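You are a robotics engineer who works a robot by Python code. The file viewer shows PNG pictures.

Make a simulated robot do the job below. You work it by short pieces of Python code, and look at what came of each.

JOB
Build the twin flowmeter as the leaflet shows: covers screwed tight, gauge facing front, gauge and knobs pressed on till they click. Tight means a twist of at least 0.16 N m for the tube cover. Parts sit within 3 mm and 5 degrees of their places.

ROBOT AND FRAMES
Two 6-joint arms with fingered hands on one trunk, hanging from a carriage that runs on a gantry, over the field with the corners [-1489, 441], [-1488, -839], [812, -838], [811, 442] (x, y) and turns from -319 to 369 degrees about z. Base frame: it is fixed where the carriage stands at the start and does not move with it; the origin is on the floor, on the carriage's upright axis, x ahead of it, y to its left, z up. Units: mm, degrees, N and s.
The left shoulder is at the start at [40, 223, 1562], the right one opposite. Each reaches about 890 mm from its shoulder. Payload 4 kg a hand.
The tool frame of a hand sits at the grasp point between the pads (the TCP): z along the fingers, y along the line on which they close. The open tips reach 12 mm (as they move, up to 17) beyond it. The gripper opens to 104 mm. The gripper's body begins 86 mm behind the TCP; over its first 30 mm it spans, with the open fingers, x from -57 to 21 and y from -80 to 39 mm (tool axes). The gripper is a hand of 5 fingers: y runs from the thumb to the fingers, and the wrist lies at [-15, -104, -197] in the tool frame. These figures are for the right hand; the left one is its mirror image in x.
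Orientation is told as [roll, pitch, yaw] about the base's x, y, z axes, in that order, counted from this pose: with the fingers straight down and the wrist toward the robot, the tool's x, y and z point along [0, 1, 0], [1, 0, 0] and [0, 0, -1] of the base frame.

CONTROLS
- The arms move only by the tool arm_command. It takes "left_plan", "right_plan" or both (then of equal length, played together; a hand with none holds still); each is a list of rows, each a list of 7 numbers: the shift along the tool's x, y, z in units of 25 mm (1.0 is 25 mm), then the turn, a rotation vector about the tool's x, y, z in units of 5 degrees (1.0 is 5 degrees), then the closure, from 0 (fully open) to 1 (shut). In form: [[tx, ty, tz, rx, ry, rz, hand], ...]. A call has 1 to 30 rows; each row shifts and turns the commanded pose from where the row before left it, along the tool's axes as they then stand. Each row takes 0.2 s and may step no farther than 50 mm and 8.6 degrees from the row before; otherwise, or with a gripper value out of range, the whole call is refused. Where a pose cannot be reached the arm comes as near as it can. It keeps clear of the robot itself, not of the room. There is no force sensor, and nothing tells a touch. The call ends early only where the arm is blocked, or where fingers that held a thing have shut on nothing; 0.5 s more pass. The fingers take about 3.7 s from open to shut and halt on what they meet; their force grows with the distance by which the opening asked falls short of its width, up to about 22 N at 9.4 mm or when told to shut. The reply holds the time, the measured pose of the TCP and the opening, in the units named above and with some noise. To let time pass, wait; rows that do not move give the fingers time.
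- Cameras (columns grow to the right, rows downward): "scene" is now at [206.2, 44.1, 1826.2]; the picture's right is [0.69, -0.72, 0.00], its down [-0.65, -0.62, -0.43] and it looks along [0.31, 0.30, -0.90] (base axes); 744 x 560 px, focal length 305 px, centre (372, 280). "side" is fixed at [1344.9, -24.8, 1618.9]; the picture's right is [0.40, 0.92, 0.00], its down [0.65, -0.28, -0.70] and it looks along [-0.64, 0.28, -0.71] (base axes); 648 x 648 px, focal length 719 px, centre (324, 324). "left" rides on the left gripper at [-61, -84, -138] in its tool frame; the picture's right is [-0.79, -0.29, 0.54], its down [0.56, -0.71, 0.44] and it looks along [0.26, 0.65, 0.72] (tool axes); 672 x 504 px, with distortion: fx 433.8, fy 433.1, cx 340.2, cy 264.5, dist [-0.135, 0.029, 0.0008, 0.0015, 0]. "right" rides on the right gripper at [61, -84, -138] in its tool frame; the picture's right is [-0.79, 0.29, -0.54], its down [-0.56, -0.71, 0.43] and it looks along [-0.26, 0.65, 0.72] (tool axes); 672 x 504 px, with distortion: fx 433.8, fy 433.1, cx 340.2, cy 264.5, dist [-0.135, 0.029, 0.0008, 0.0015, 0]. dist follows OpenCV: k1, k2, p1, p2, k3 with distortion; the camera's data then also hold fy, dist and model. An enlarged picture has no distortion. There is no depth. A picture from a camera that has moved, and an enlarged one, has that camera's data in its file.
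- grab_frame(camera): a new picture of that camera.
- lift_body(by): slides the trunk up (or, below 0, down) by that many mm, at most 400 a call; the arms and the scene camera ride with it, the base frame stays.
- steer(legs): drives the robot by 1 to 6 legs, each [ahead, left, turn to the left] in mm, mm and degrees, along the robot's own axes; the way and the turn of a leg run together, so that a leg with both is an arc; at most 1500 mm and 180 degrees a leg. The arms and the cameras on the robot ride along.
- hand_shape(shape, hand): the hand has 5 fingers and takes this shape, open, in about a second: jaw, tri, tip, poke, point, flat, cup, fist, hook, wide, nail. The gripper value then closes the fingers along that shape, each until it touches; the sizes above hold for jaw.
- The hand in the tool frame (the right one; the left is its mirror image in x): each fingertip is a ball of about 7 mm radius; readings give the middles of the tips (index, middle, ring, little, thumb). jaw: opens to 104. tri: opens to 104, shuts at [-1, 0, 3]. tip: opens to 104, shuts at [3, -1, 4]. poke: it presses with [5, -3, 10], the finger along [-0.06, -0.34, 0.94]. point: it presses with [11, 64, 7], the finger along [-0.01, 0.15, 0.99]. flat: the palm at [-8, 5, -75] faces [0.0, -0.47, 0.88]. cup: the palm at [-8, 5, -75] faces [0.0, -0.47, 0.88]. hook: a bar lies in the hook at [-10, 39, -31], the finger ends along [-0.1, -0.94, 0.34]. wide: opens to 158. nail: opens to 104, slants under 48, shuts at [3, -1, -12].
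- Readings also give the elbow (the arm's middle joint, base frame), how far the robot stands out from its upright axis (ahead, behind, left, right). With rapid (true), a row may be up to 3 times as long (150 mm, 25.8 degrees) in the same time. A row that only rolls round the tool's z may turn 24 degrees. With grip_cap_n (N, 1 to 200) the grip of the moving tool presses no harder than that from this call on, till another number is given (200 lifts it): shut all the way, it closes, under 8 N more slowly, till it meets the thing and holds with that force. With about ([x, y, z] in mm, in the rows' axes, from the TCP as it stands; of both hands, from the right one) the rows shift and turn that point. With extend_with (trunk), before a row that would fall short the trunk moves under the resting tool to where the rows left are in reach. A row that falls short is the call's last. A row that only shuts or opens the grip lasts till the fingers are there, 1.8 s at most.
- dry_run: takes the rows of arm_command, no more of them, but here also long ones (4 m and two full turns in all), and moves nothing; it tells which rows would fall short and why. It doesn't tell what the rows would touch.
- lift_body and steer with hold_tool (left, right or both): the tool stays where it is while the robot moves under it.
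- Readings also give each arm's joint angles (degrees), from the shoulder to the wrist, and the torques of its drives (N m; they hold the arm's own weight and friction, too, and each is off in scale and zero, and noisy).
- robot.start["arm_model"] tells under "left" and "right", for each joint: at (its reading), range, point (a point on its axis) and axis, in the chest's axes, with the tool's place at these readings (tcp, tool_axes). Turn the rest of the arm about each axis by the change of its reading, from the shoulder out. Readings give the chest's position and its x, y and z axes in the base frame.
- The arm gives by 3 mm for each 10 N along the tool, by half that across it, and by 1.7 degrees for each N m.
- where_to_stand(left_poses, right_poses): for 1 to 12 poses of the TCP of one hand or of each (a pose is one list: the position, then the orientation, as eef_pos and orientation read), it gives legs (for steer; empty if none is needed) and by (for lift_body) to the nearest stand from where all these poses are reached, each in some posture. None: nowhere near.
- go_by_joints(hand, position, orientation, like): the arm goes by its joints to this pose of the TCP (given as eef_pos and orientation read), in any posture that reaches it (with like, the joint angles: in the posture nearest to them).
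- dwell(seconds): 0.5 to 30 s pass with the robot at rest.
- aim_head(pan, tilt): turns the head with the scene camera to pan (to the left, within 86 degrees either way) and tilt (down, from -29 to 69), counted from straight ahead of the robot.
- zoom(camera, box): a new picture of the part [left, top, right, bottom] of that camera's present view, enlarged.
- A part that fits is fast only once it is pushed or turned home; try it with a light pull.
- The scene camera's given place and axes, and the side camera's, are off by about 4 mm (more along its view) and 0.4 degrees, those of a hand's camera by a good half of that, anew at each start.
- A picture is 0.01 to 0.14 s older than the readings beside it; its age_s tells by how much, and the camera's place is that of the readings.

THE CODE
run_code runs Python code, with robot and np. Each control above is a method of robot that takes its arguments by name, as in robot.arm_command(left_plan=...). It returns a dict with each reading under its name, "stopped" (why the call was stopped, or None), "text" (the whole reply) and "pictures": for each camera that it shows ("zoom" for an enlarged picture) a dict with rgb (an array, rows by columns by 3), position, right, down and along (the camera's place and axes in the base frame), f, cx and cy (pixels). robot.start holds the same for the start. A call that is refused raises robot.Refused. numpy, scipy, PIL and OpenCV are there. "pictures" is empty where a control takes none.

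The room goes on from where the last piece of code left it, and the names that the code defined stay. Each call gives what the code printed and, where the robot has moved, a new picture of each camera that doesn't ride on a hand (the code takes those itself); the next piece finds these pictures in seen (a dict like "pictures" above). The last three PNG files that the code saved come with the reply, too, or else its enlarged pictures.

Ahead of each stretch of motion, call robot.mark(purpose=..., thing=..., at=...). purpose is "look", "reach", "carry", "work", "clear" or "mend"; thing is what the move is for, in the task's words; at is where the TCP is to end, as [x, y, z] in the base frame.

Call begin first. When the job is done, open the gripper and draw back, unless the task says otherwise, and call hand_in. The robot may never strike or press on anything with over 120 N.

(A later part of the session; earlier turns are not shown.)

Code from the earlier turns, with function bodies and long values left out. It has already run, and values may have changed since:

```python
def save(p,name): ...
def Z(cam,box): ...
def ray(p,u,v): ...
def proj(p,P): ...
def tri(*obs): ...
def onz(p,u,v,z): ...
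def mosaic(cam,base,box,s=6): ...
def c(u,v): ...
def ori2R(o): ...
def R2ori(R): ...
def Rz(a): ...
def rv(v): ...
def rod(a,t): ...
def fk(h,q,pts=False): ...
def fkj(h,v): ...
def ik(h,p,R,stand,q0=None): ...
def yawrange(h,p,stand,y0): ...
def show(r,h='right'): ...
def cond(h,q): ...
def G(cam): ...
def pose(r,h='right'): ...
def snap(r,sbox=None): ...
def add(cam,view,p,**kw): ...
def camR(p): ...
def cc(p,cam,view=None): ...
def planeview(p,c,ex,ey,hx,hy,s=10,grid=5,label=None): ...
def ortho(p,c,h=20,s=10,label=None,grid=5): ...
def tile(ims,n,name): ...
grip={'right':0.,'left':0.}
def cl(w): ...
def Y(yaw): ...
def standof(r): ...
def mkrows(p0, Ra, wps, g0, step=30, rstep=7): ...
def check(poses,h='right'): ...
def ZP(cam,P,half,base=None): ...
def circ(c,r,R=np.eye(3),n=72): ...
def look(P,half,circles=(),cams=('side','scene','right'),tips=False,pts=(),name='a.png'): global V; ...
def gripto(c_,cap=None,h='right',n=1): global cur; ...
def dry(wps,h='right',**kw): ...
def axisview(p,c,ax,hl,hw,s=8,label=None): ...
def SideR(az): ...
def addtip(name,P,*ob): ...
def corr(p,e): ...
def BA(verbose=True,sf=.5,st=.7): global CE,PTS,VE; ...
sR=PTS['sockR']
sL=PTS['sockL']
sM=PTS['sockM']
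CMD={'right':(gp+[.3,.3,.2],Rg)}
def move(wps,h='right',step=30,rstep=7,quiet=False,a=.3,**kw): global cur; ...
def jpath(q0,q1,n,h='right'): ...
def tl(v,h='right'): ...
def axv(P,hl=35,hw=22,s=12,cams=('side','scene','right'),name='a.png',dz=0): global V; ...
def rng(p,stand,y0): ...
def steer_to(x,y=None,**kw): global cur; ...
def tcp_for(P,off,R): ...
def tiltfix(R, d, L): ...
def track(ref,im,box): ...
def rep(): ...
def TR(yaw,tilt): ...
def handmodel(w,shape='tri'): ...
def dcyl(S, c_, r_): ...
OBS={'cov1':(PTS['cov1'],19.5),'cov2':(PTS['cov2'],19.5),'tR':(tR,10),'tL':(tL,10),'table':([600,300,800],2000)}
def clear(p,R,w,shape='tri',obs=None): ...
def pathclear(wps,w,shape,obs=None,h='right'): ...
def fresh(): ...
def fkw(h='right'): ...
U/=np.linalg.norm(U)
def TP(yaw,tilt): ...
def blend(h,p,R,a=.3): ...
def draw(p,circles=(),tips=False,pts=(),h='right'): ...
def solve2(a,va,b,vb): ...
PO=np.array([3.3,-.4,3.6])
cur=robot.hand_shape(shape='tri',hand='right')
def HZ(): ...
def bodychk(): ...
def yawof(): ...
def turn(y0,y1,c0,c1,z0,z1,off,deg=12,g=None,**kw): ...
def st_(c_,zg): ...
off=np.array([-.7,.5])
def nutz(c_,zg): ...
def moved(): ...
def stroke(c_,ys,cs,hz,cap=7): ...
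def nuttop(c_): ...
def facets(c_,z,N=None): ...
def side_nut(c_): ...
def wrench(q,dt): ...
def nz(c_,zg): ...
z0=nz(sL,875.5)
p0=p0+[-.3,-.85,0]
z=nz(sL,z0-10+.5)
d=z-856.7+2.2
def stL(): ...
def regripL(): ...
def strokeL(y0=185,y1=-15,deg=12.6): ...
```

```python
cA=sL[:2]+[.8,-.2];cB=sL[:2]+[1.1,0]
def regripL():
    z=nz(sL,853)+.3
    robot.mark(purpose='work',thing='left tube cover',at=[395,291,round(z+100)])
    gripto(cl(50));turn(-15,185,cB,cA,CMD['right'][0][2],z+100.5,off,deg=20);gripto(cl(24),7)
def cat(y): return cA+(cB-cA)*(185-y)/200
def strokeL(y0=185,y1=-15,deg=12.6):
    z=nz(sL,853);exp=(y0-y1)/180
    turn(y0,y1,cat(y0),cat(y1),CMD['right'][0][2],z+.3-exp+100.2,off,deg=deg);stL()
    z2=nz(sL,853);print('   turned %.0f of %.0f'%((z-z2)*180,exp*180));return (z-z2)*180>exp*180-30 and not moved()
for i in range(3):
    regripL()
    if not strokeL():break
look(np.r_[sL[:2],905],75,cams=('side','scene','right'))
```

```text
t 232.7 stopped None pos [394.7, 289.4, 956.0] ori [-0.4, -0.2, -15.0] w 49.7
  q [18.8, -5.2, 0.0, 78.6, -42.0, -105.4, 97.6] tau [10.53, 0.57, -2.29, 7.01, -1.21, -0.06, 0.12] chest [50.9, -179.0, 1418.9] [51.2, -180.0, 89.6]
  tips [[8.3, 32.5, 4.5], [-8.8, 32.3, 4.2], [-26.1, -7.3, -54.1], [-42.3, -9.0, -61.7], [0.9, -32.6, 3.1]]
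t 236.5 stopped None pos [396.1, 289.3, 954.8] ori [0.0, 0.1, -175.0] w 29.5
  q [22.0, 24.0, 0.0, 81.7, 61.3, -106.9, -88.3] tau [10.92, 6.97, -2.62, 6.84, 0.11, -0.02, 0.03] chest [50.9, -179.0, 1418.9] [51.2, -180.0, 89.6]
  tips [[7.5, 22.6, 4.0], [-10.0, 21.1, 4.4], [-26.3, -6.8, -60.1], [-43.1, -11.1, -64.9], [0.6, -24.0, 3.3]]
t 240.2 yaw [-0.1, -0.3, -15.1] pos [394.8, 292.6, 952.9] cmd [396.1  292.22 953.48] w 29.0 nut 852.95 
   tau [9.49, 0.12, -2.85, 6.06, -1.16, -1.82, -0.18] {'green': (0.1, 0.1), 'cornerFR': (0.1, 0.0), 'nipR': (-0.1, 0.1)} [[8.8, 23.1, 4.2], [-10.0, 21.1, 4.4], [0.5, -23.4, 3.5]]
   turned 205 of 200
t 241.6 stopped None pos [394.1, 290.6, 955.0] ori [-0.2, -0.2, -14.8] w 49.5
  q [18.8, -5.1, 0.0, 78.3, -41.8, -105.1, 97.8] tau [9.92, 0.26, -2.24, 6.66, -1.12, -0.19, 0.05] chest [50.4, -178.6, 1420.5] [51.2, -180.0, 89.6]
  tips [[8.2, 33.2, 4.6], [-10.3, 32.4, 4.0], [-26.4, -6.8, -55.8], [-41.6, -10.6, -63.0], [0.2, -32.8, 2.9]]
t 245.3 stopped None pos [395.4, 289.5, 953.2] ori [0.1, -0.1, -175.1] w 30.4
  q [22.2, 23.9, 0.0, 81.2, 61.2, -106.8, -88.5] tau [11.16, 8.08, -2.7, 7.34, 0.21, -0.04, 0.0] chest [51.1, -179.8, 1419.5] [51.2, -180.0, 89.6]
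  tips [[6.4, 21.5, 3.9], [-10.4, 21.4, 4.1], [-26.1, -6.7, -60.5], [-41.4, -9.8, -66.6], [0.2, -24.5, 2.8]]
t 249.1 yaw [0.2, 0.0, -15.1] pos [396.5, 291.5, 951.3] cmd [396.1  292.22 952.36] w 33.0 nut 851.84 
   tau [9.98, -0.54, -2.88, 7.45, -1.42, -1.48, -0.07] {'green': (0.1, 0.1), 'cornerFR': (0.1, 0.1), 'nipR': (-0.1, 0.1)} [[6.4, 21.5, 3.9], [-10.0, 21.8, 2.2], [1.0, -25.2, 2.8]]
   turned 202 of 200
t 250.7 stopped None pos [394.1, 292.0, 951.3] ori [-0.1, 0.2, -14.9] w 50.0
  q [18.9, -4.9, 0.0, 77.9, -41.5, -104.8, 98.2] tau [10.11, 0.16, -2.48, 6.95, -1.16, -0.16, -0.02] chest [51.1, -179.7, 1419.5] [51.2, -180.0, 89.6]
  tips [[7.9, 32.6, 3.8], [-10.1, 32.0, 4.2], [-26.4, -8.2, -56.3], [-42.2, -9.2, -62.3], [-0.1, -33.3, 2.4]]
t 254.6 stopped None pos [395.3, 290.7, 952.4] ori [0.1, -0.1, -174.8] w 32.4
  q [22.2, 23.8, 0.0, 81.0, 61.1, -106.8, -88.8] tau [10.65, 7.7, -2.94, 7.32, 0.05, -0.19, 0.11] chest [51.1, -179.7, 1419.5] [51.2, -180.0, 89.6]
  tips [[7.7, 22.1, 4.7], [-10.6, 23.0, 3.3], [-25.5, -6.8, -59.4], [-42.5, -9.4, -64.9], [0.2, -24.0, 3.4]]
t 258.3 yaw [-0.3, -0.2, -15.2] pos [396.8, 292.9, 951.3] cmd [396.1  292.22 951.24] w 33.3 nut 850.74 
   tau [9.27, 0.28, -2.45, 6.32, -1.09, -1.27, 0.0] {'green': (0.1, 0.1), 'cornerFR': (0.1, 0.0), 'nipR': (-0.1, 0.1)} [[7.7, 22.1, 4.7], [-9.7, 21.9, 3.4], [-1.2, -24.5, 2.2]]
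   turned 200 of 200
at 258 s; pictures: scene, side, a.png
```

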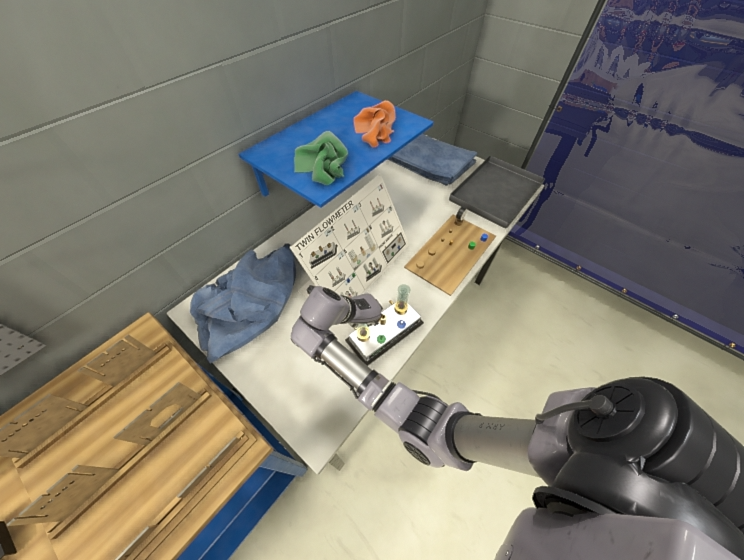

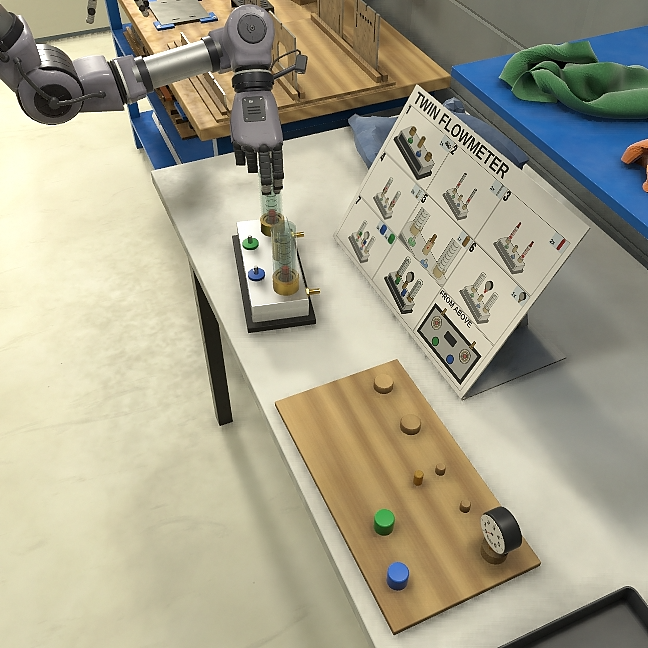

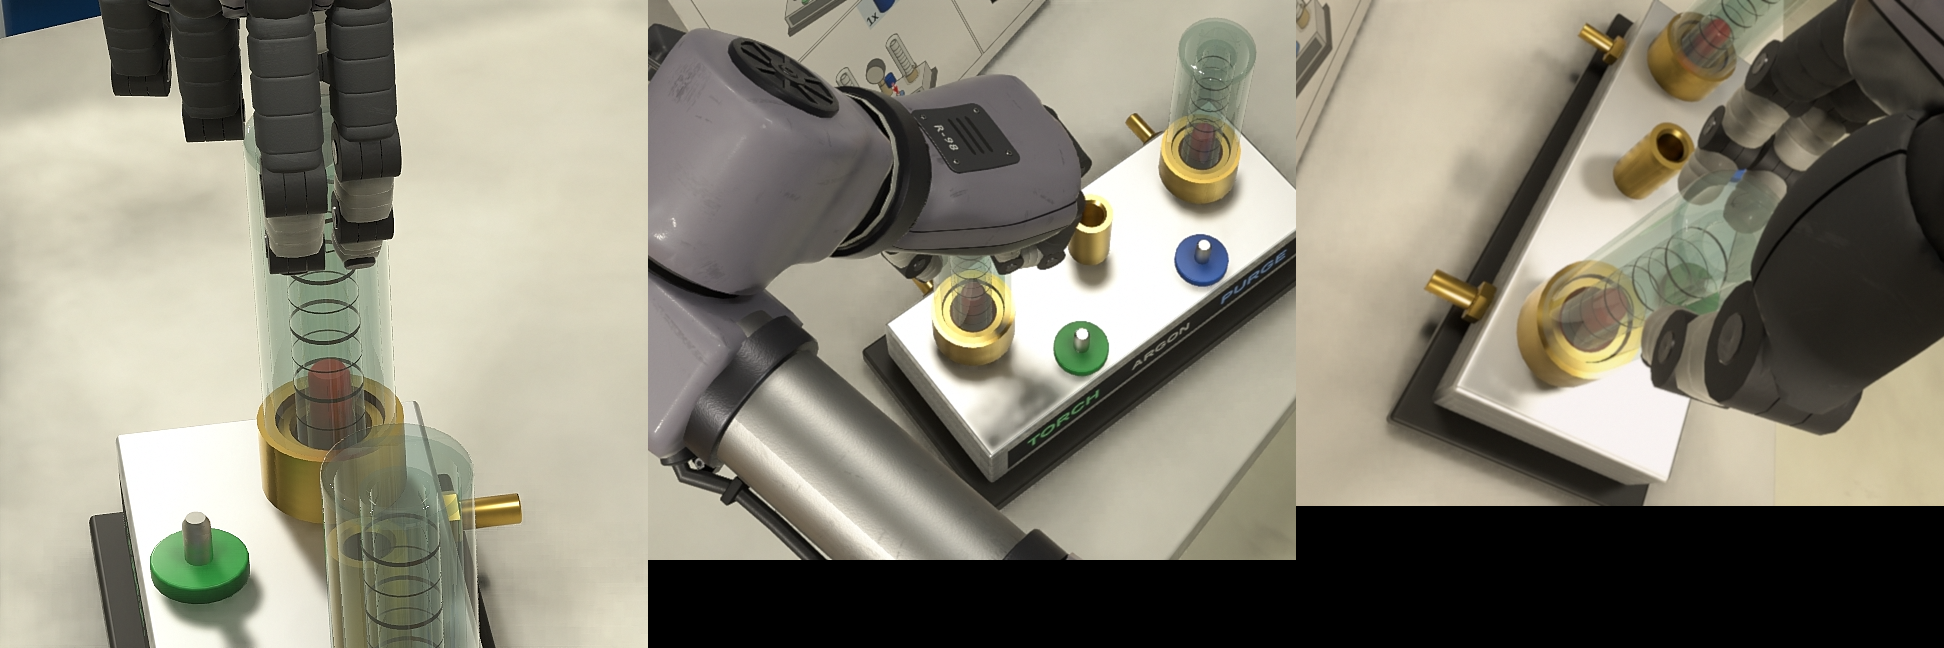

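```python
print('right cover nz',nz(sR,851),nutz(sR,852))
z=nz(sL,853)+.3
robot.mark(purpose='work',thing='left tube cover',at=[395,291,951])
gripto(cl(50));turn(-15,185,cB,cA,CMD['right'][0][2],z+100.5,off,deg=20);gripto(cl(20),14,n=2)
LOG=[]
def rec(): LOG.append((cur['right_orientation'][2],nz(sL,853),np.array(cur['right_joint angles']),np.array(cur['right_joint torques'])))
rec()
strokeL(185,135,deg=8);rec()
strokeL(135,110,deg=3.2);rec()
look(np.r_[sL[:2],905],75,cams=('side','scene','right'))
```

```text
right cover nz 850.68 850.63
t 259.7 stopped None pos [395.6, 291.4, 951.2] ori [-0.3, -0.2, -15.0] w 49.6
  q [19.0, -4.9, 0.0, 77.4, -41.6, -104.7, 98.3] tau [9.68, -0.17, -2.62, 7.79, -1.1, -0.06, 0.03] chest [51.1, -179.7, 1419.5] [51.2, -180.0, 89.6]
  tips [[8.7, 32.6, 4.2], [-9.8, 31.9, 3.9], [-26.3, -7.3, -56.0], [-42.1, -8.9, -62.4], [-0.7, -32.4, 1.9]]
t 263.8 stopped None pos [395.6, 289.9, 950.6] ori [0.1, -0.1, -174.9] w 31.9
  q [22.4, 23.7, 0.0, 80.4, 60.8, -106.7, -89.3] tau [10.58, 6.61, -2.53, 7.3, 0.36, -0.15, 0.13] chest [51.1, -179.7, 1419.5] [51.2, -180.0, 89.6]
  tips [[8.1, 22.3, 3.7], [-10.5, 22.3, 3.1], [-26.9, -6.1, -62.9], [-42.0, -9.9, -66.9], [-1.3, -23.4, 1.6]]
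t 265.7 yaw [0.4, 0.1, 135.4] pos [395.5, 291.0, 950.1] cmd [396.04 290.42 950.96] w 31.3 nut 850.47 
   tau [7.73, 7.76, -2.72, 7.25, -0.31, 0.77, 0.03] {'green': (-0.1, -0.1), 'cornerFR': (0.1, 0.0), 'nipR': (-0.1, 0.1)} [[7.6, 22.0, 3.6], [-10.5, 22.3, 3.1], [-1.3, -23.4, 1.6]]
   turned 49 of 50
t 267.7 yaw [0.1, -0.1, 110.3] pos [394.0, 291.4, 950.0] cmd [395.73 290.58 950.83] w 31.6 nut 850.36 
   tau [6.82, 8.15, -2.74, 7.09, -1.2, 0.85, 0.02] {'green': (-0.1, -0.1), 'cornerFR': (0.1, 0.0), 'nipR': (-0.1, 0.1)} [[7.6, 22.0, 3.6], [-9.5, 23.6, 1.9], [-2.3, -23.6, 2.0]]
   turned 20 of 25
at 268 s; pictures: scene, side, a.png
```

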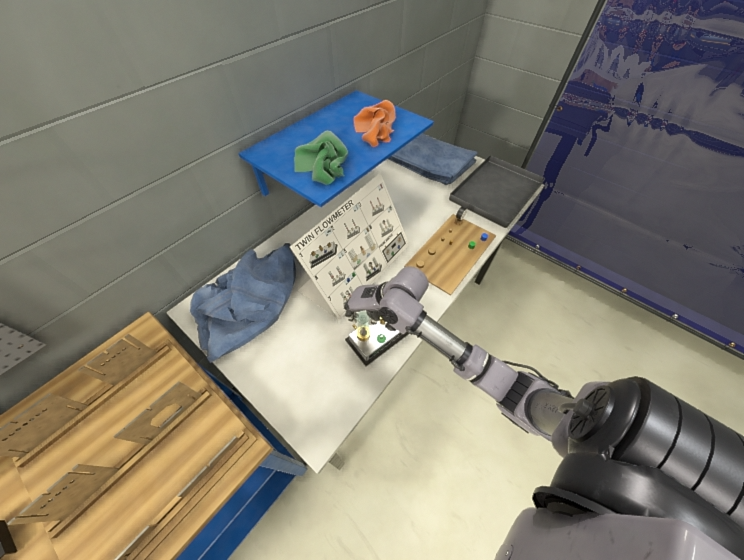

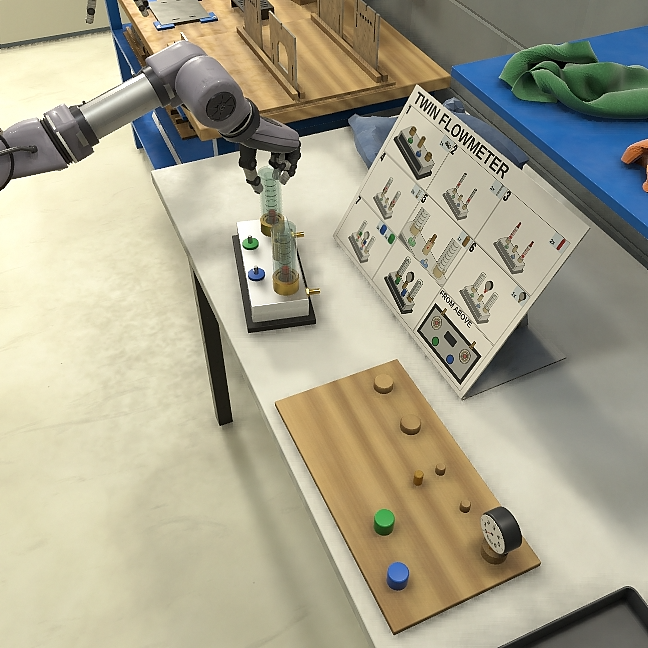

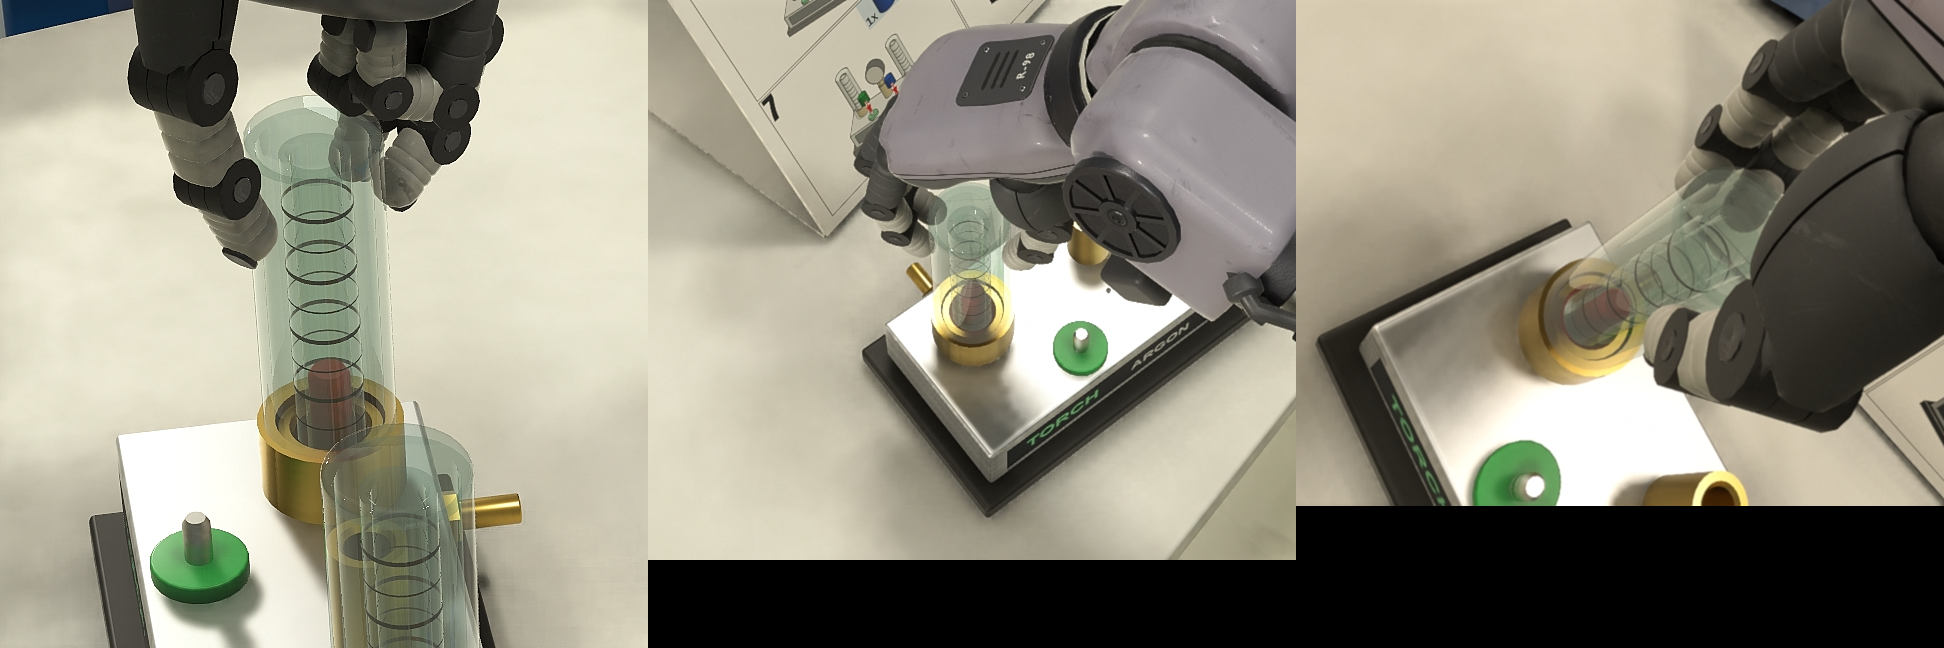

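```python
strokeL(110,88,deg=3);rec()
print([nz(sL,853) for i in range(4)])
look(np.r_[sL[:2],905],75,cams=('side','scene','right'))
```

```text
t 269.5 yaw [0.3, -0.1, 88.8] pos [393.9, 291.3, 950.1] cmd [395.53 290.84 950.74] w 31.6 nut 850.28 
   tau [6.98, 6.18, -2.56, 7.11, -1.54, 0.81, 0.16] {'green': (-0.1, -0.1), 'cornerFR': (0.1, 0.1), 'nipR': (-0.1, 0.1)} [[7.4, 21.2, 4.1], [-9.5, 23.6, 1.9], [-0.7, -23.1, 2.5]]
   turned 14 of 22
[850.28, 850.28, 850.28, 850.28]
at 270 s; pictures: scene, side, a.png
```

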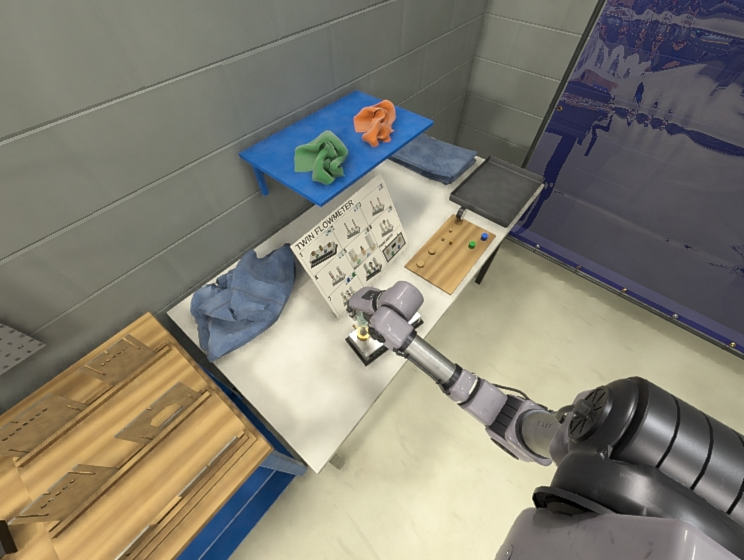

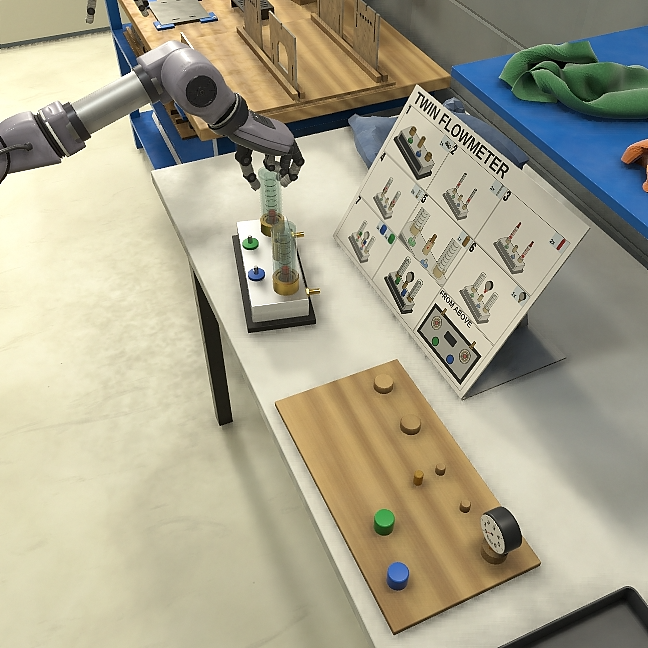

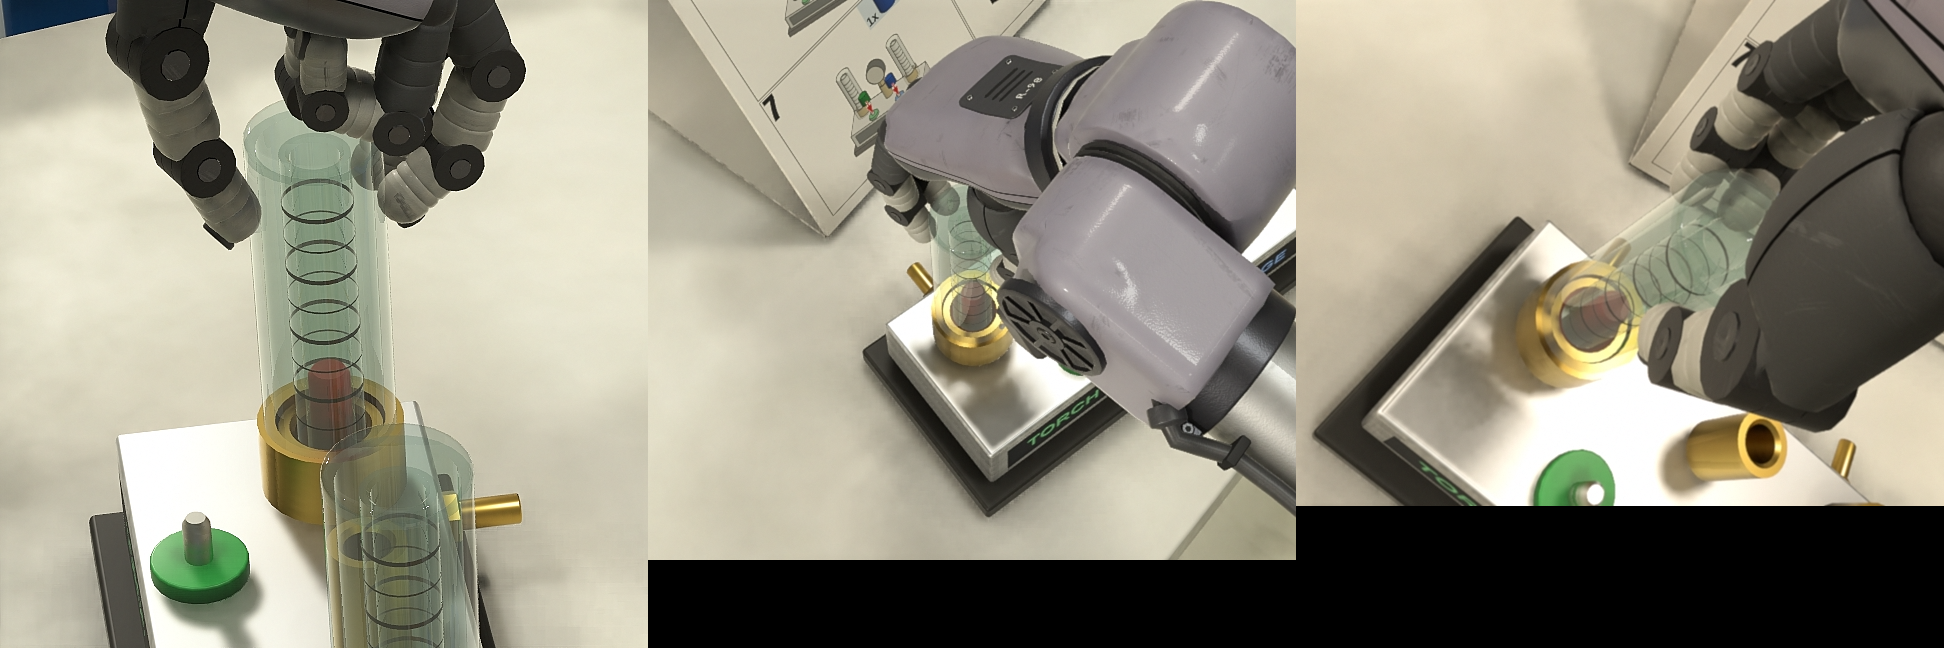

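```python
strokeL(88,76,deg=3);rec()
t1=np.array(cur['right_joint torques']);q1=cur['right_joint angles']
z_=nz(sL,853);print(z_)
if z_>850.23:
    robot.mark(purpose='clear',thing='left tube cover',at=[395,291,951])
    gripto(cl(52));print('wrench',wrench(q1,t1-np.array(cur['right_joint torques'])),nz(sL,853))
look(np.r_[sL[:2],905],75,cams=('side','scene','right'))
```

```text
t 270.6 yaw [0.7, -0.2, 77.1] pos [393.7, 291.6, 950.2] cmd [395.47 291.01 950.71] w 31.4 nut 850.27 
   tau [5.63, 5.99, -2.01, 7.19, -1.93, 0.42, 0.18] {'green': (-0.1, -0.1), 'cornerFR': (0.1, 0.1), 'nipR': (-0.1, 0.1)} [[7.4, 21.2, 4.1], [-10.5, 23.0, 3.6], [-3.3, -22.4, 2.8]]
   turned 2 of 12
850.27
t 272.0 stopped None pos [395.6, 291.4, 949.7] ori [0.2, 0.2, 76.0] w 51.5
  q [-1.1, 9.5, 0.0, 107.4, -0.2, -70.6, 16.6] tau [6.93, 3.54, -3.08, 7.32, -0.85, 0.79, 0.03] chest [50.8, -179.9, 1420.9] [51.2, -180.0, 89.6]
  tips [[8.9, 32.7, 3.5], [-9.9, 33.4, 3.8], [-25.9, -7.2, -55.9], [-42.4, -8.3, -62.6], [-1.2, -33.6, 3.2]]
wrench (array([-4.73, -0.82, -0.65, -0.01,  0.01,  0.39]), array([0.7 , 1.2 , 1.37, 0.06, 0.06, 0.08])) 850.29
at 272 s; pictures: scene, side, a.png
```

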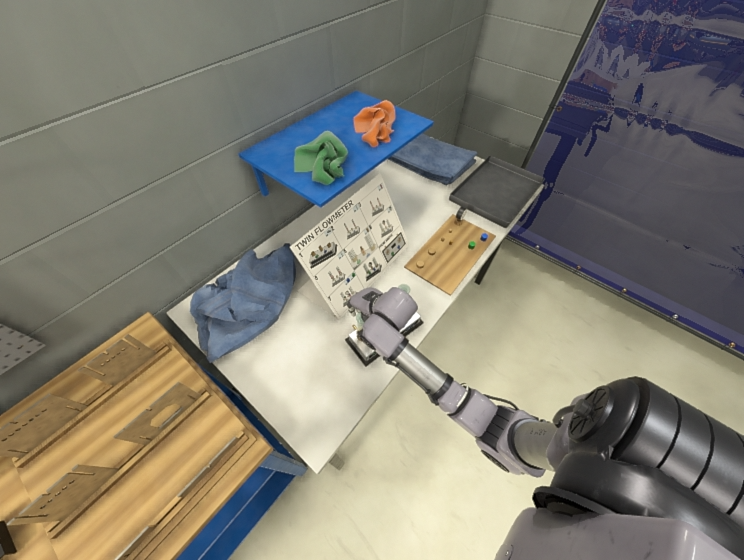

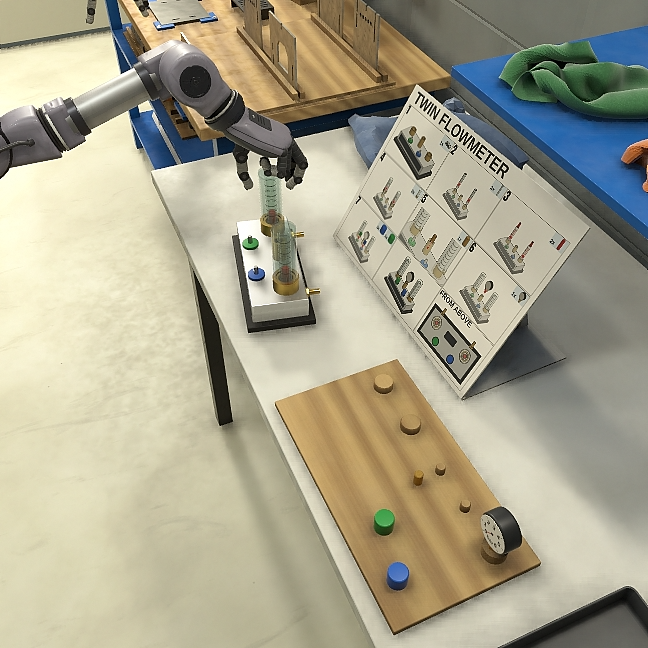

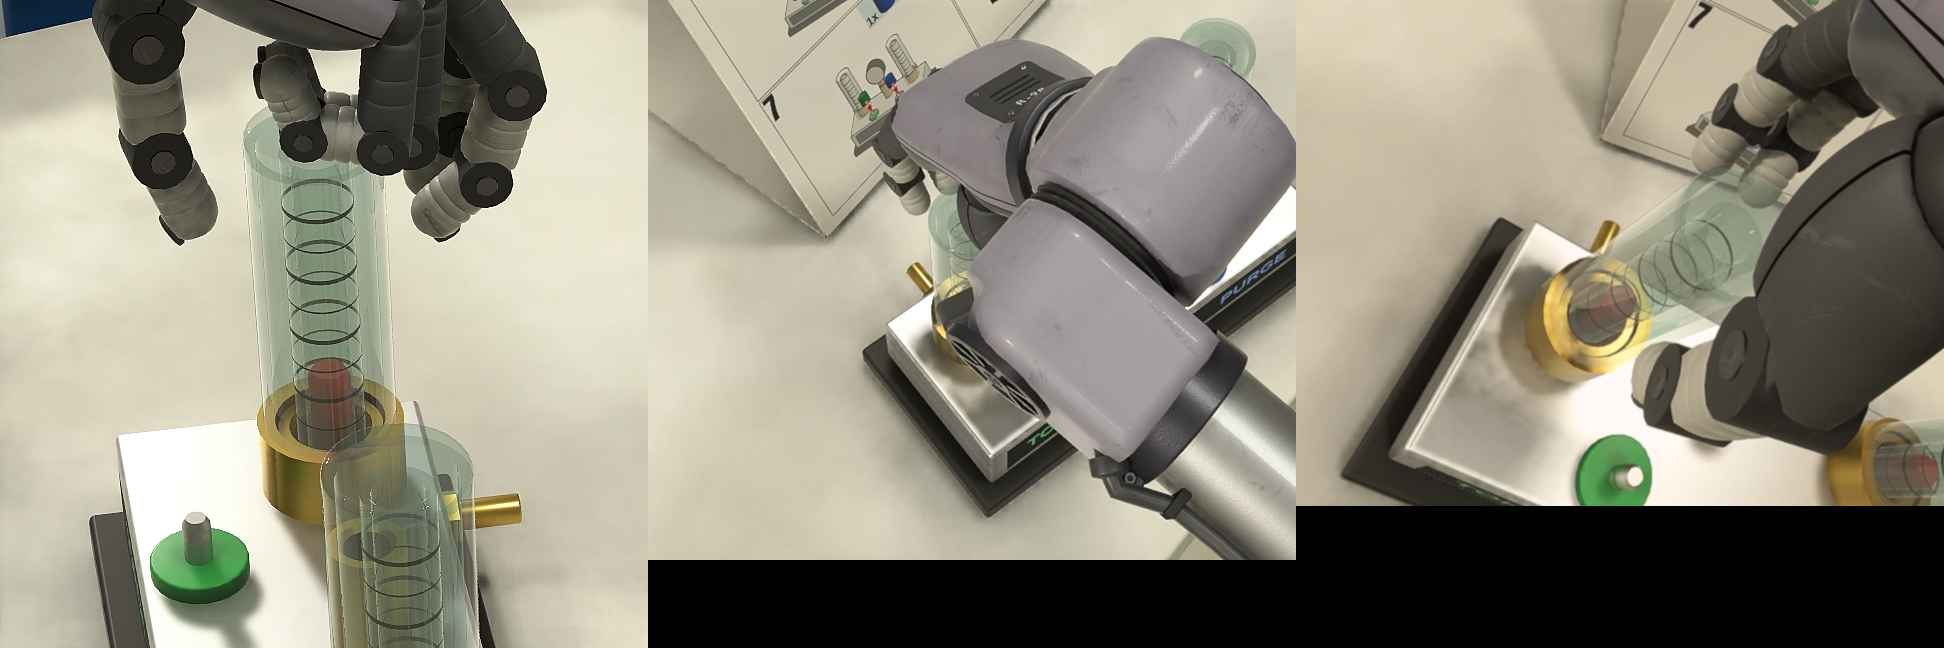

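```python
print({k:np.round(v,1).tolist() for k,v in PTS.items()},PO,U)
a1=Z('side',[385,185,493,293])['rgb'];a2=Z('side',[425,235,533,343])['rgb'];a3=Z('side',[330,205,438,313])['rgb']
a4=Z('side',[395,285,503,393])['rgb'];a5=Z('side',[365,440,473,548])['rgb'];a6=Z('side',[445,480,553,588])['rgb']
tile([a1,a2,a3,a4,a5,a6],3,'a.png')
for yw in (60,78,90,100,110,120):
    for ti in (0,10,20):
        R=TP(yw,ti);p=tcp_for(sM+[0,0,9],PO,R);print(yw,ti,clear(p,R,12,'tip',{k:OBS[k] for k in('tL','tR')}))
```

```text
{'bodyBL': [368.8, 327.2, 849.6], 'bodyBR': [581.4, 279.8, 849.5], 'bodyFL': [349.8, 240.9, 849.6], 'bodyFR': [562.0, 193.9, 849.6], 'cov1': [757.6, 325.3, 926.9], 'cov2': [837.0, 326.5, 926.9], 'dB': [764.4, 430.6, 829.5], 'dG': [723.8, 429.0, 829.5], 'dRL': [705.6, 439.2, 848.2], 'dRR': [781.4, 442.3, 848.3], 'fBR': [811.4, 422.5, 812.6], 'fTR': [805.5, 552.9, 1039.3], 'filt': [919.5, 293.2, 829.6], 'fl1': [689.3, 327.5, 839.5], 'fl2': [1089.8, 393.9, 839.5], 'knB': [1026.5, 207.1, 831.4], 'knG': [958.4, 223.9, 831.4], 'sockL': [395.3, 291.4, 869.7], 'sockM': [468.9, 275.1, 886.2], 'sockR': [541.8, 259.3, 869.8], 'stemB': [498.7, 224.6, 870.2], 'stemG': [420.6, 241.8, 870.1], 't5i': [612.2, 253.7, 844.8], 't5m': [629.5, 254.3, 842.5], 't5t': [621.3, 201.4, 843.4], 'tam': [800.1, 273.9, 982.1], 'tat': [798.9, 245.2, 981.7], 'tbt': [979.9, 301.4, 898.8], 'tub1': [917.2, 328.0, 921.2], 'tub2': [976.7, 328.8, 921.2], 'tubeA': [581.8, 227.0, 825.1]} [ 3.3 -0.4  3.6] [0.24 0.97 0.02]
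60 0 {'tL': 40, 'tR': -8}
60 10 {'tL': 24, 'tR': 3}
60 20 {'tL': 8, 'tR': 12}
78 0 {'tL': 38, 'tR': 0}
78 10 {'tL': 23, 'tR': 8}
78 20 {'tL': 8, 'tR': 17}
90 0 {'tL': 35, 'tR': 1}
90 10 {'tL': 21, 'tR': 9}
90 20 {'tL': 7, 'tR': 18}
100 0 {'tL': 30, 'tR': 3}
100 10 {'tL': 17, 'tR': 10}
100 20 {'tL': 5, 'tR': 18}
110 0 {'tL': 25, 'tR': 7}
110 10 {'tL': 14, 'tR': 13}
110 20 {'tL': 4, 'tR': 19}
120 0 {'tL': 21, 'tR': 14}
120 10 {'tL': 12, 'tR': 15}
120 20 {'tL': 5, 'tR': 21}
at 272 s; pictures: a.png
```

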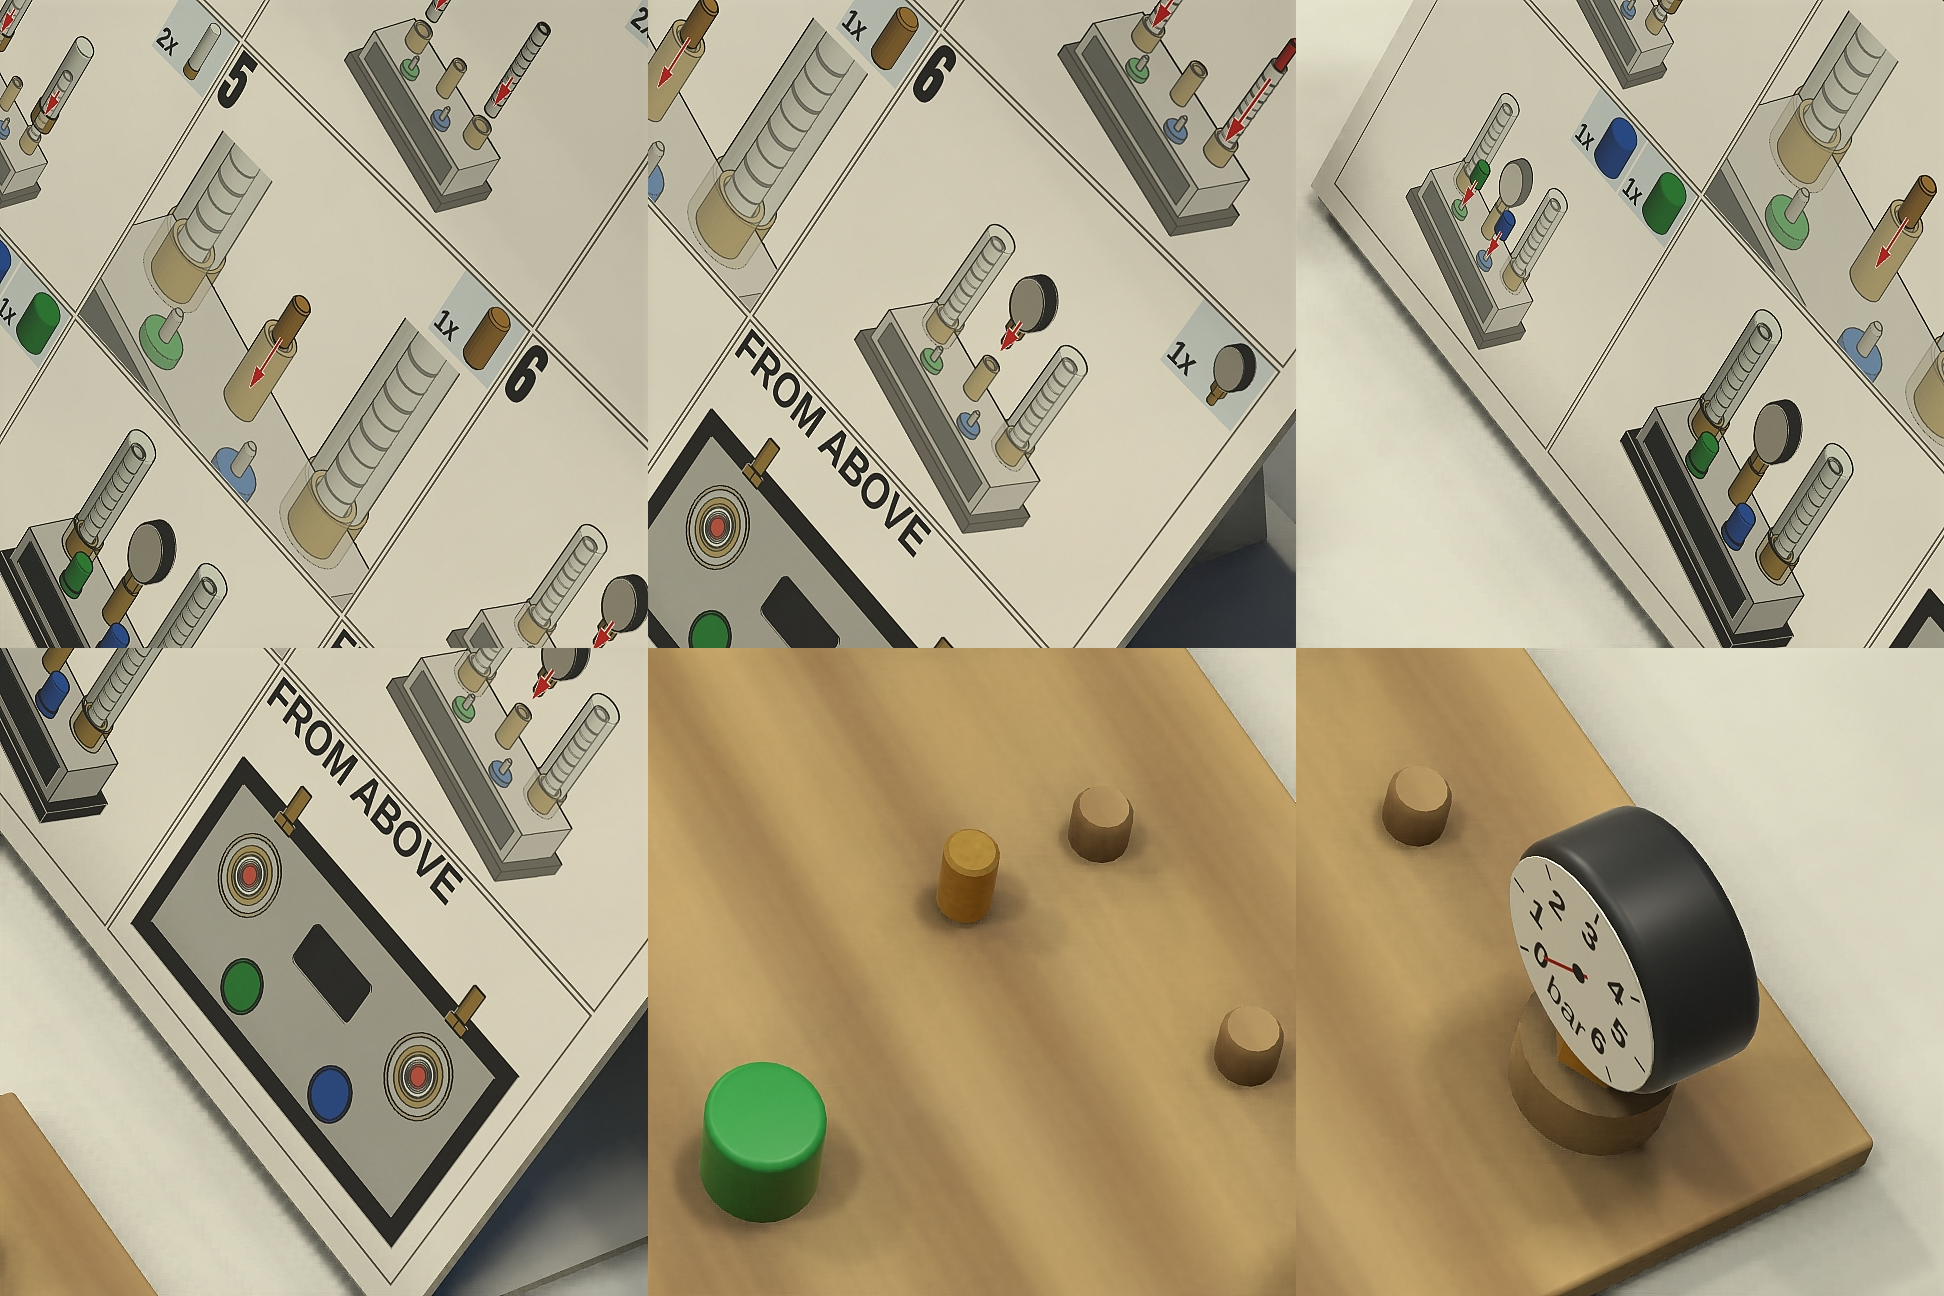

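```python
filt=np.array(PTS['filt']);knG=np.array(PTS['knG']);knB=np.array(PTS['knB'])
OBS['p1']=(np.array([917.2,328,828.]),8);OBS['p2']=(np.array([976.7,328.8,828.]),8);OBS['kG']=(knG,12.5);OBS['kB']=(knB,12.5);OBS['board']=([900,280,810],200)
ob1={k:OBS[k] for k in('p1','p2','kG','g1','g2','board')};ob2={k:OBS[k] for k in('tL','tR')}
for yw in (100,110,120,130,140):
    for ti in (0,5,10):
        R=TP(yw,ti);p=tcp_for(sM+[0,0,9],PO,R);p0=tcp_for(filt-[0,0,5],PO,R)
        c2={k:min(clear(p+[0,0,dz],R,22,'tip',ob2)[k] for dz in range(0,90,6)) for k in ob2}
        qa,ea,ma=ik('right',p0,R,(355,-180,89.6,1420));qb,eb,mb=ik('right',p,R,(200,-180,89.6,1420))
        print(yw,ti,c2,clear(p0,R,26,'tip',ob1),np.round(qa),round(ea,1),round(ma),round(cond('right',qa)),np.round(qb),round(eb,1),round(mb),round(cond('right',qb)))
print(standof(cur))
for sx in (200,230,260,290,320,355):
  for yw in (120,130):
    R=TP(yw,4);o=[]
    for P in (filt-[0,0,5],filt+[0,0,100],sM+[0,0,9],sM+[0,0,120]):
        q,e,m=ik('right',tcp_for(P,PO,R),R,(sx,-180,89.6,1420));o.append((round(q[1]),round(q[3]),round(e,1),round(m),round(cond('right',q))))
    print(sx,yw,o)
```

```text
100 0 {'tL': 30, 'tR': 3} {'p1': -2, 'p2': 27, 'kG': 32, 'g1': 65, 'g2': 39, 'board': 6} [ 14.  36.   0.  53.  65. -44. -47.] 0.0 51 46 [ -5.   4.   0. 105.  10. -62. -11.] 0.0 27 95
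100 5 {'tL': 23, 'tR': 7} {'p1': -2, 'p2': 31, 'kG': 32, 'g1': 71, 'g2': 45, 'board': 6} [ 10.  36.   0.  59.  59. -39. -43.] 0.0 57 49 [ -6.   0.   0. 105.   4. -60. -13.] 0.0 23 95
100 10 {'tL': 17, 'tR': 10} {'p1': -1, 'p2': 35, 'kG': 32, 'g1': 75, 'g2': 49, 'board': 6} [  7.  34.   0.  63.  53. -35. -40.] 0.0 57 49 [ -7.  -3.   0. 105.  -3. -56. -14.] 0.0 20 92
110 0 {'tL': 25, 'tR': 7} {'p1': 1, 'p2': 30, 'kG': 31, 'g1': 68, 'g2': 44, 'board': 6} [ 21.  37.   0.  43.  72. -51. -66.] 0.0 41 34 [ -4.   7.   0. 105.  20. -65. -20.] 0.0 30 93
110 5 {'tL': 19, 'tR': 9} {'p1': 2, 'p2': 34, 'kG': 31, 'g1': 74, 'g2': 48, 'board': 6} [ 15.  37.   0.  52.  70. -45. -62.] 0.0 50 45 [ -5.   4.   0. 106.  14. -62. -22.] 0.0 27 94
110 10 {'tL': 14, 'tR': 13} {'p1': 2, 'p2': 38, 'kG': 31, 'g1': 78, 'g2': 52, 'board': 6} [ 10.  37.   0.  59.  67. -40. -59.] 0.0 57 47 [ -7.   2.   0. 106.   8. -58. -25.] 0.0 25 94
120 0 {'tL': 21, 'tR': 14} {'p1': 5, 'p2': 34, 'kG': 31, 'g1': 70, 'g2': 45, 'board': 6} [ 31.  36.   0.  28.  75. -58. -84.] 4.2 26 10 [ -2.  10.   0. 104.  29. -67. -30.] 0.0 33 92
120 5 {'tL': 16, 'tR': 14} {'p1': 6, 'p2': 38, 'kG': 31, 'g1': 75, 'g2': 49, 'board': 6} [ 22.  37.   0.  41.  76. -53. -80.] 0.0 39 31 [ -4.   8.   0. 105.  24. -64. -32.] 0.0 31 92
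120 10 {'tL': 12, 'tR': 15} {'p1': 6, 'p2': 42, 'kG': 30, 'g1': 78, 'g2': 53, 'board': 6} [ 15.  38.   0.  51.  76. -47. -77.] 0.0 49 42 [ -6.   6.   0. 106.  19. -61. -35.] 0.0 29 92
130 0 {'tL': 18, 'tR': 19} {'p1': 10, 'p2': 37, 'kG': 33, 'g1': 70, 'g2': 47, 'board': 6} [  40.   35.    0.   15.   73.  -66. -100.] 36.5 13 11 [ -0.  13.   0. 102.  37. -71. -39.] 0.0 36 92
130 5 {'tL': 14, 'tR': 20} {'p1': 10, 'p2': 41, 'kG': 32, 'g1': 76, 'g2': 51, 'board': 6} [  42.   36.    0.   10.   76.  -61. -107.] 10.1 8 18 [ -2.  11.   0. 104.  33. -68. -41.] 0.0 34 91
130 10 {'tL': 12, 'tR': 20} {'p1': 10, 'p2': 44, 'kG': 31, 'g1': 80, 'g2': 54, 'board': 6} [ 24.  38.   0.  37.  80. -56. -96.] 0.0 35 24 [ -5.  10.   0. 106.  29. -64. -44.] 0.0 33 90
140 0 {'tL': 14, 'tR': 15} {'p1': 14, 'p2': 38, 'kG': 35, 'g1': 68, 'g2': 50, 'board': 6} [  36.   35.    0.   24.   72.  -74. -101.] 60.1 22 4 [  3.  15.   0.  99.  44. -75. -49.] 0.0 38 94
140 5 {'tL': 13, 'tR': 17} {'p1': 14, 'p2': 42, 'kG': 34, 'g1': 76, 'g2': 53, 'board': 6} [  32.   36.    0.   29.   76.  -70. -103.] 41.6 27 11 [ -0.  14.   0. 102.  41. -72. -51.] 0.0 37 91
140 10 {'tL': 12, 'tR': 20} {'p1': 14, 'p2': 44, 'kG': 33, 'g1': 82, 'g2': 57, 'board': 6} [  28.   37.    0.   33.   80.  -65. -105.] 21.1 31 18 [ -3.  13.   0. 104.  38. -67. -53.] 0.0 36 89
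(50.8, -179.9, np.float64(89.42127443439225), 1420.9)
200 120 [(41, 13, 178.7, 11, 13), (47, 24, 96.3, 22, 3), (9, 105, 0.0, 32, 92), (12, 121, 0.0, 23, 73)]
200 130 [(41, 17, 209.2, 15, 7), (47, 27, 136.7, 25, 7), (12, 104, 0.0, 35, 91), (17, 120, 0.0, 24, 73)]
230 120 [(40, 15, 140.2, 13, 11), (47, 26, 59.2, 24, 7), (3, 106, 0.0, 26, 94), (4, 122, 0.0, 22, 75)]
230 130 [(40, 18, 167.3, 16, 5), (46, 29, 92.1, 27, 10), (6, 105, 0.0, 29, 93), (8, 121, 0.0, 23, 74)]
260 120 [(39, 16, 102.3, 14, 9), (46, 18, 2.8, 16, 5), (-3, 106, 0.0, 20, 95), (-4, 121, 0.0, 19, 76)]
260 130 [(40, 20, 119.9, 18, 2), (46, 32, 45.1, 30, 14), (0, 105, 0.0, 23, 94), (0, 121, 0.0, 23, 75)]
290 120 [(39, 18, 66.3, 16, 6), (48, 50, 0.0, 48, 39), (-9, 105, 0.0, 14, 96), (-12, 121, 0.0, 11, 78)]
290 130 [(38, 6, 83.6, 4, 24), (46, 31, 0.0, 29, 14), (-5, 104, 0.0, 18, 95), (-8, 120, 0.0, 15, 76)]
320 120 [(38, 18, 33.1, 16, 5), (48, 62, 0.0, 55, 52), (-15, 104, 0.0, 8, 96), (-20, 119, 0.0, 3, 79)]
320 130 [(38, 23, 53.0, 21, 2), (47, 52, 0.0, 46, 42), (-11, 104, 0.0, 12, 96), (-15, 119, 0.0, 8, 77)]
355 120 [(37, 39, 0.0, 37, 27), (48, 73, 0.0, 58, 62), (-21, 102, 0.0, 2, 95), (-23, 117, 44.7, 0, 82)]
355 130 [(37, 26, 13.1, 24, 7), (47, 65, 0.0, 50, 56), (-17, 102, 0.0, 6, 97), (-23, 117, 6.0, 0, 79)]
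at 272 s; pictures: none, as the robot has not moved
```

```python
RF=TP(120,5)
p=CMD['right'][0].copy()
robot.mark(purpose='clear',thing='left tube cover',at=[500,285,1010])
wps=[(p+[0,0,42],None,cl(70),21),([430,290,1008],Y(92),0.),([510,287,1010],RF,0.)]
print(pathclear(wps[:1],52,'tri',ob2))
move(wps,rstep=8)
cur=robot.hand_shape(shape='tip',hand='right');grip['right']=0.
hov=tcp_for(filt+[0,0,12],PO,RF)
robot.mark(purpose='reach',thing='filter',at=tcp_for(filt-[0,0,5],PO,RF).tolist())
steer_to(410,-178)
move([(hov+[-4,0,45],RF,cl(26),14),(hov,RF,cl(26),9)])
axv(filt,25,25,12)
```

```text
{'tL': 5, 'tR': 87}
t 274.1 stopped None pos [509.8, 286.7, 1009.4] ori [-4.9, -2.5, 120.2] w 99.1
  q [-5.1, 52.0, 0.0, 105.7, 61.5, -55.9, -22.7] tau [6.03, 13.4, -2.76, 4.89, -0.53, 1.14, 0.03] chest [50.7, -180.0, 1420.9] [51.2, -180.0, 89.6]
  tips [[11.4, 59.0, 3.2], [-10.6, 58.6, 4.5], [-25.9, -7.2, -55.9], [-42.4, -8.3, -62.6], [-0.2, -59.5, 2.3]]
  err [-0.2 -0.3 -0.6] margin [29. 67.] rows 8
t 277.5 stopped None pos [871.0, 287.8, 1009.2] ori [-4.9, -2.4, 120.2] w 93.8
  q [-5.1, 51.9, 0.0, 105.8, 61.3, -55.9, -22.4] tau [5.8, 12.88, -2.6, 4.63, -0.5, 0.82, 0.03] chest [411.2, -177.4, 1420.1] [413.9, -177.5, 89.6]
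  tips [[10.9, 57.3, 3.2], [-10.2, -3.6, -47.0], [-25.9, -7.2, -55.9], [-42.4, -8.3, -62.6], [-0.2, -59.5, 2.3]]
t 281.9 stopped None pos [921.1, 292.9, 845.5] ori [-4.9, -2.4, 120.3] w 24.2
  q [7.6, 36.0, 0.0, 68.2, 66.4, -50.7, -58.3] tau [7.04, 12.43, -2.24, 5.63, -0.28, 0.61, 0.03] chest [411.5, -177.4, 1420.1] [414.4, -177.5, 89.6]
  tips [[6.6, 19.3, 3.4], [-10.2, -3.6, -47.0], [-25.9, -7.2, -55.9], [-42.4, -8.3, -62.6], [-0.4, -21.1, 3.5]]
  err [-0.86 -2.04 -0.02] margin [41. 60.] rows 16
side right= [0.6 0.8] elev 56
scene right= [ 0.51 -0.86] elev 59
right right= [ 0.99 -0.14] elev 52
at 282 s; pictures: scene, side, a.png
```

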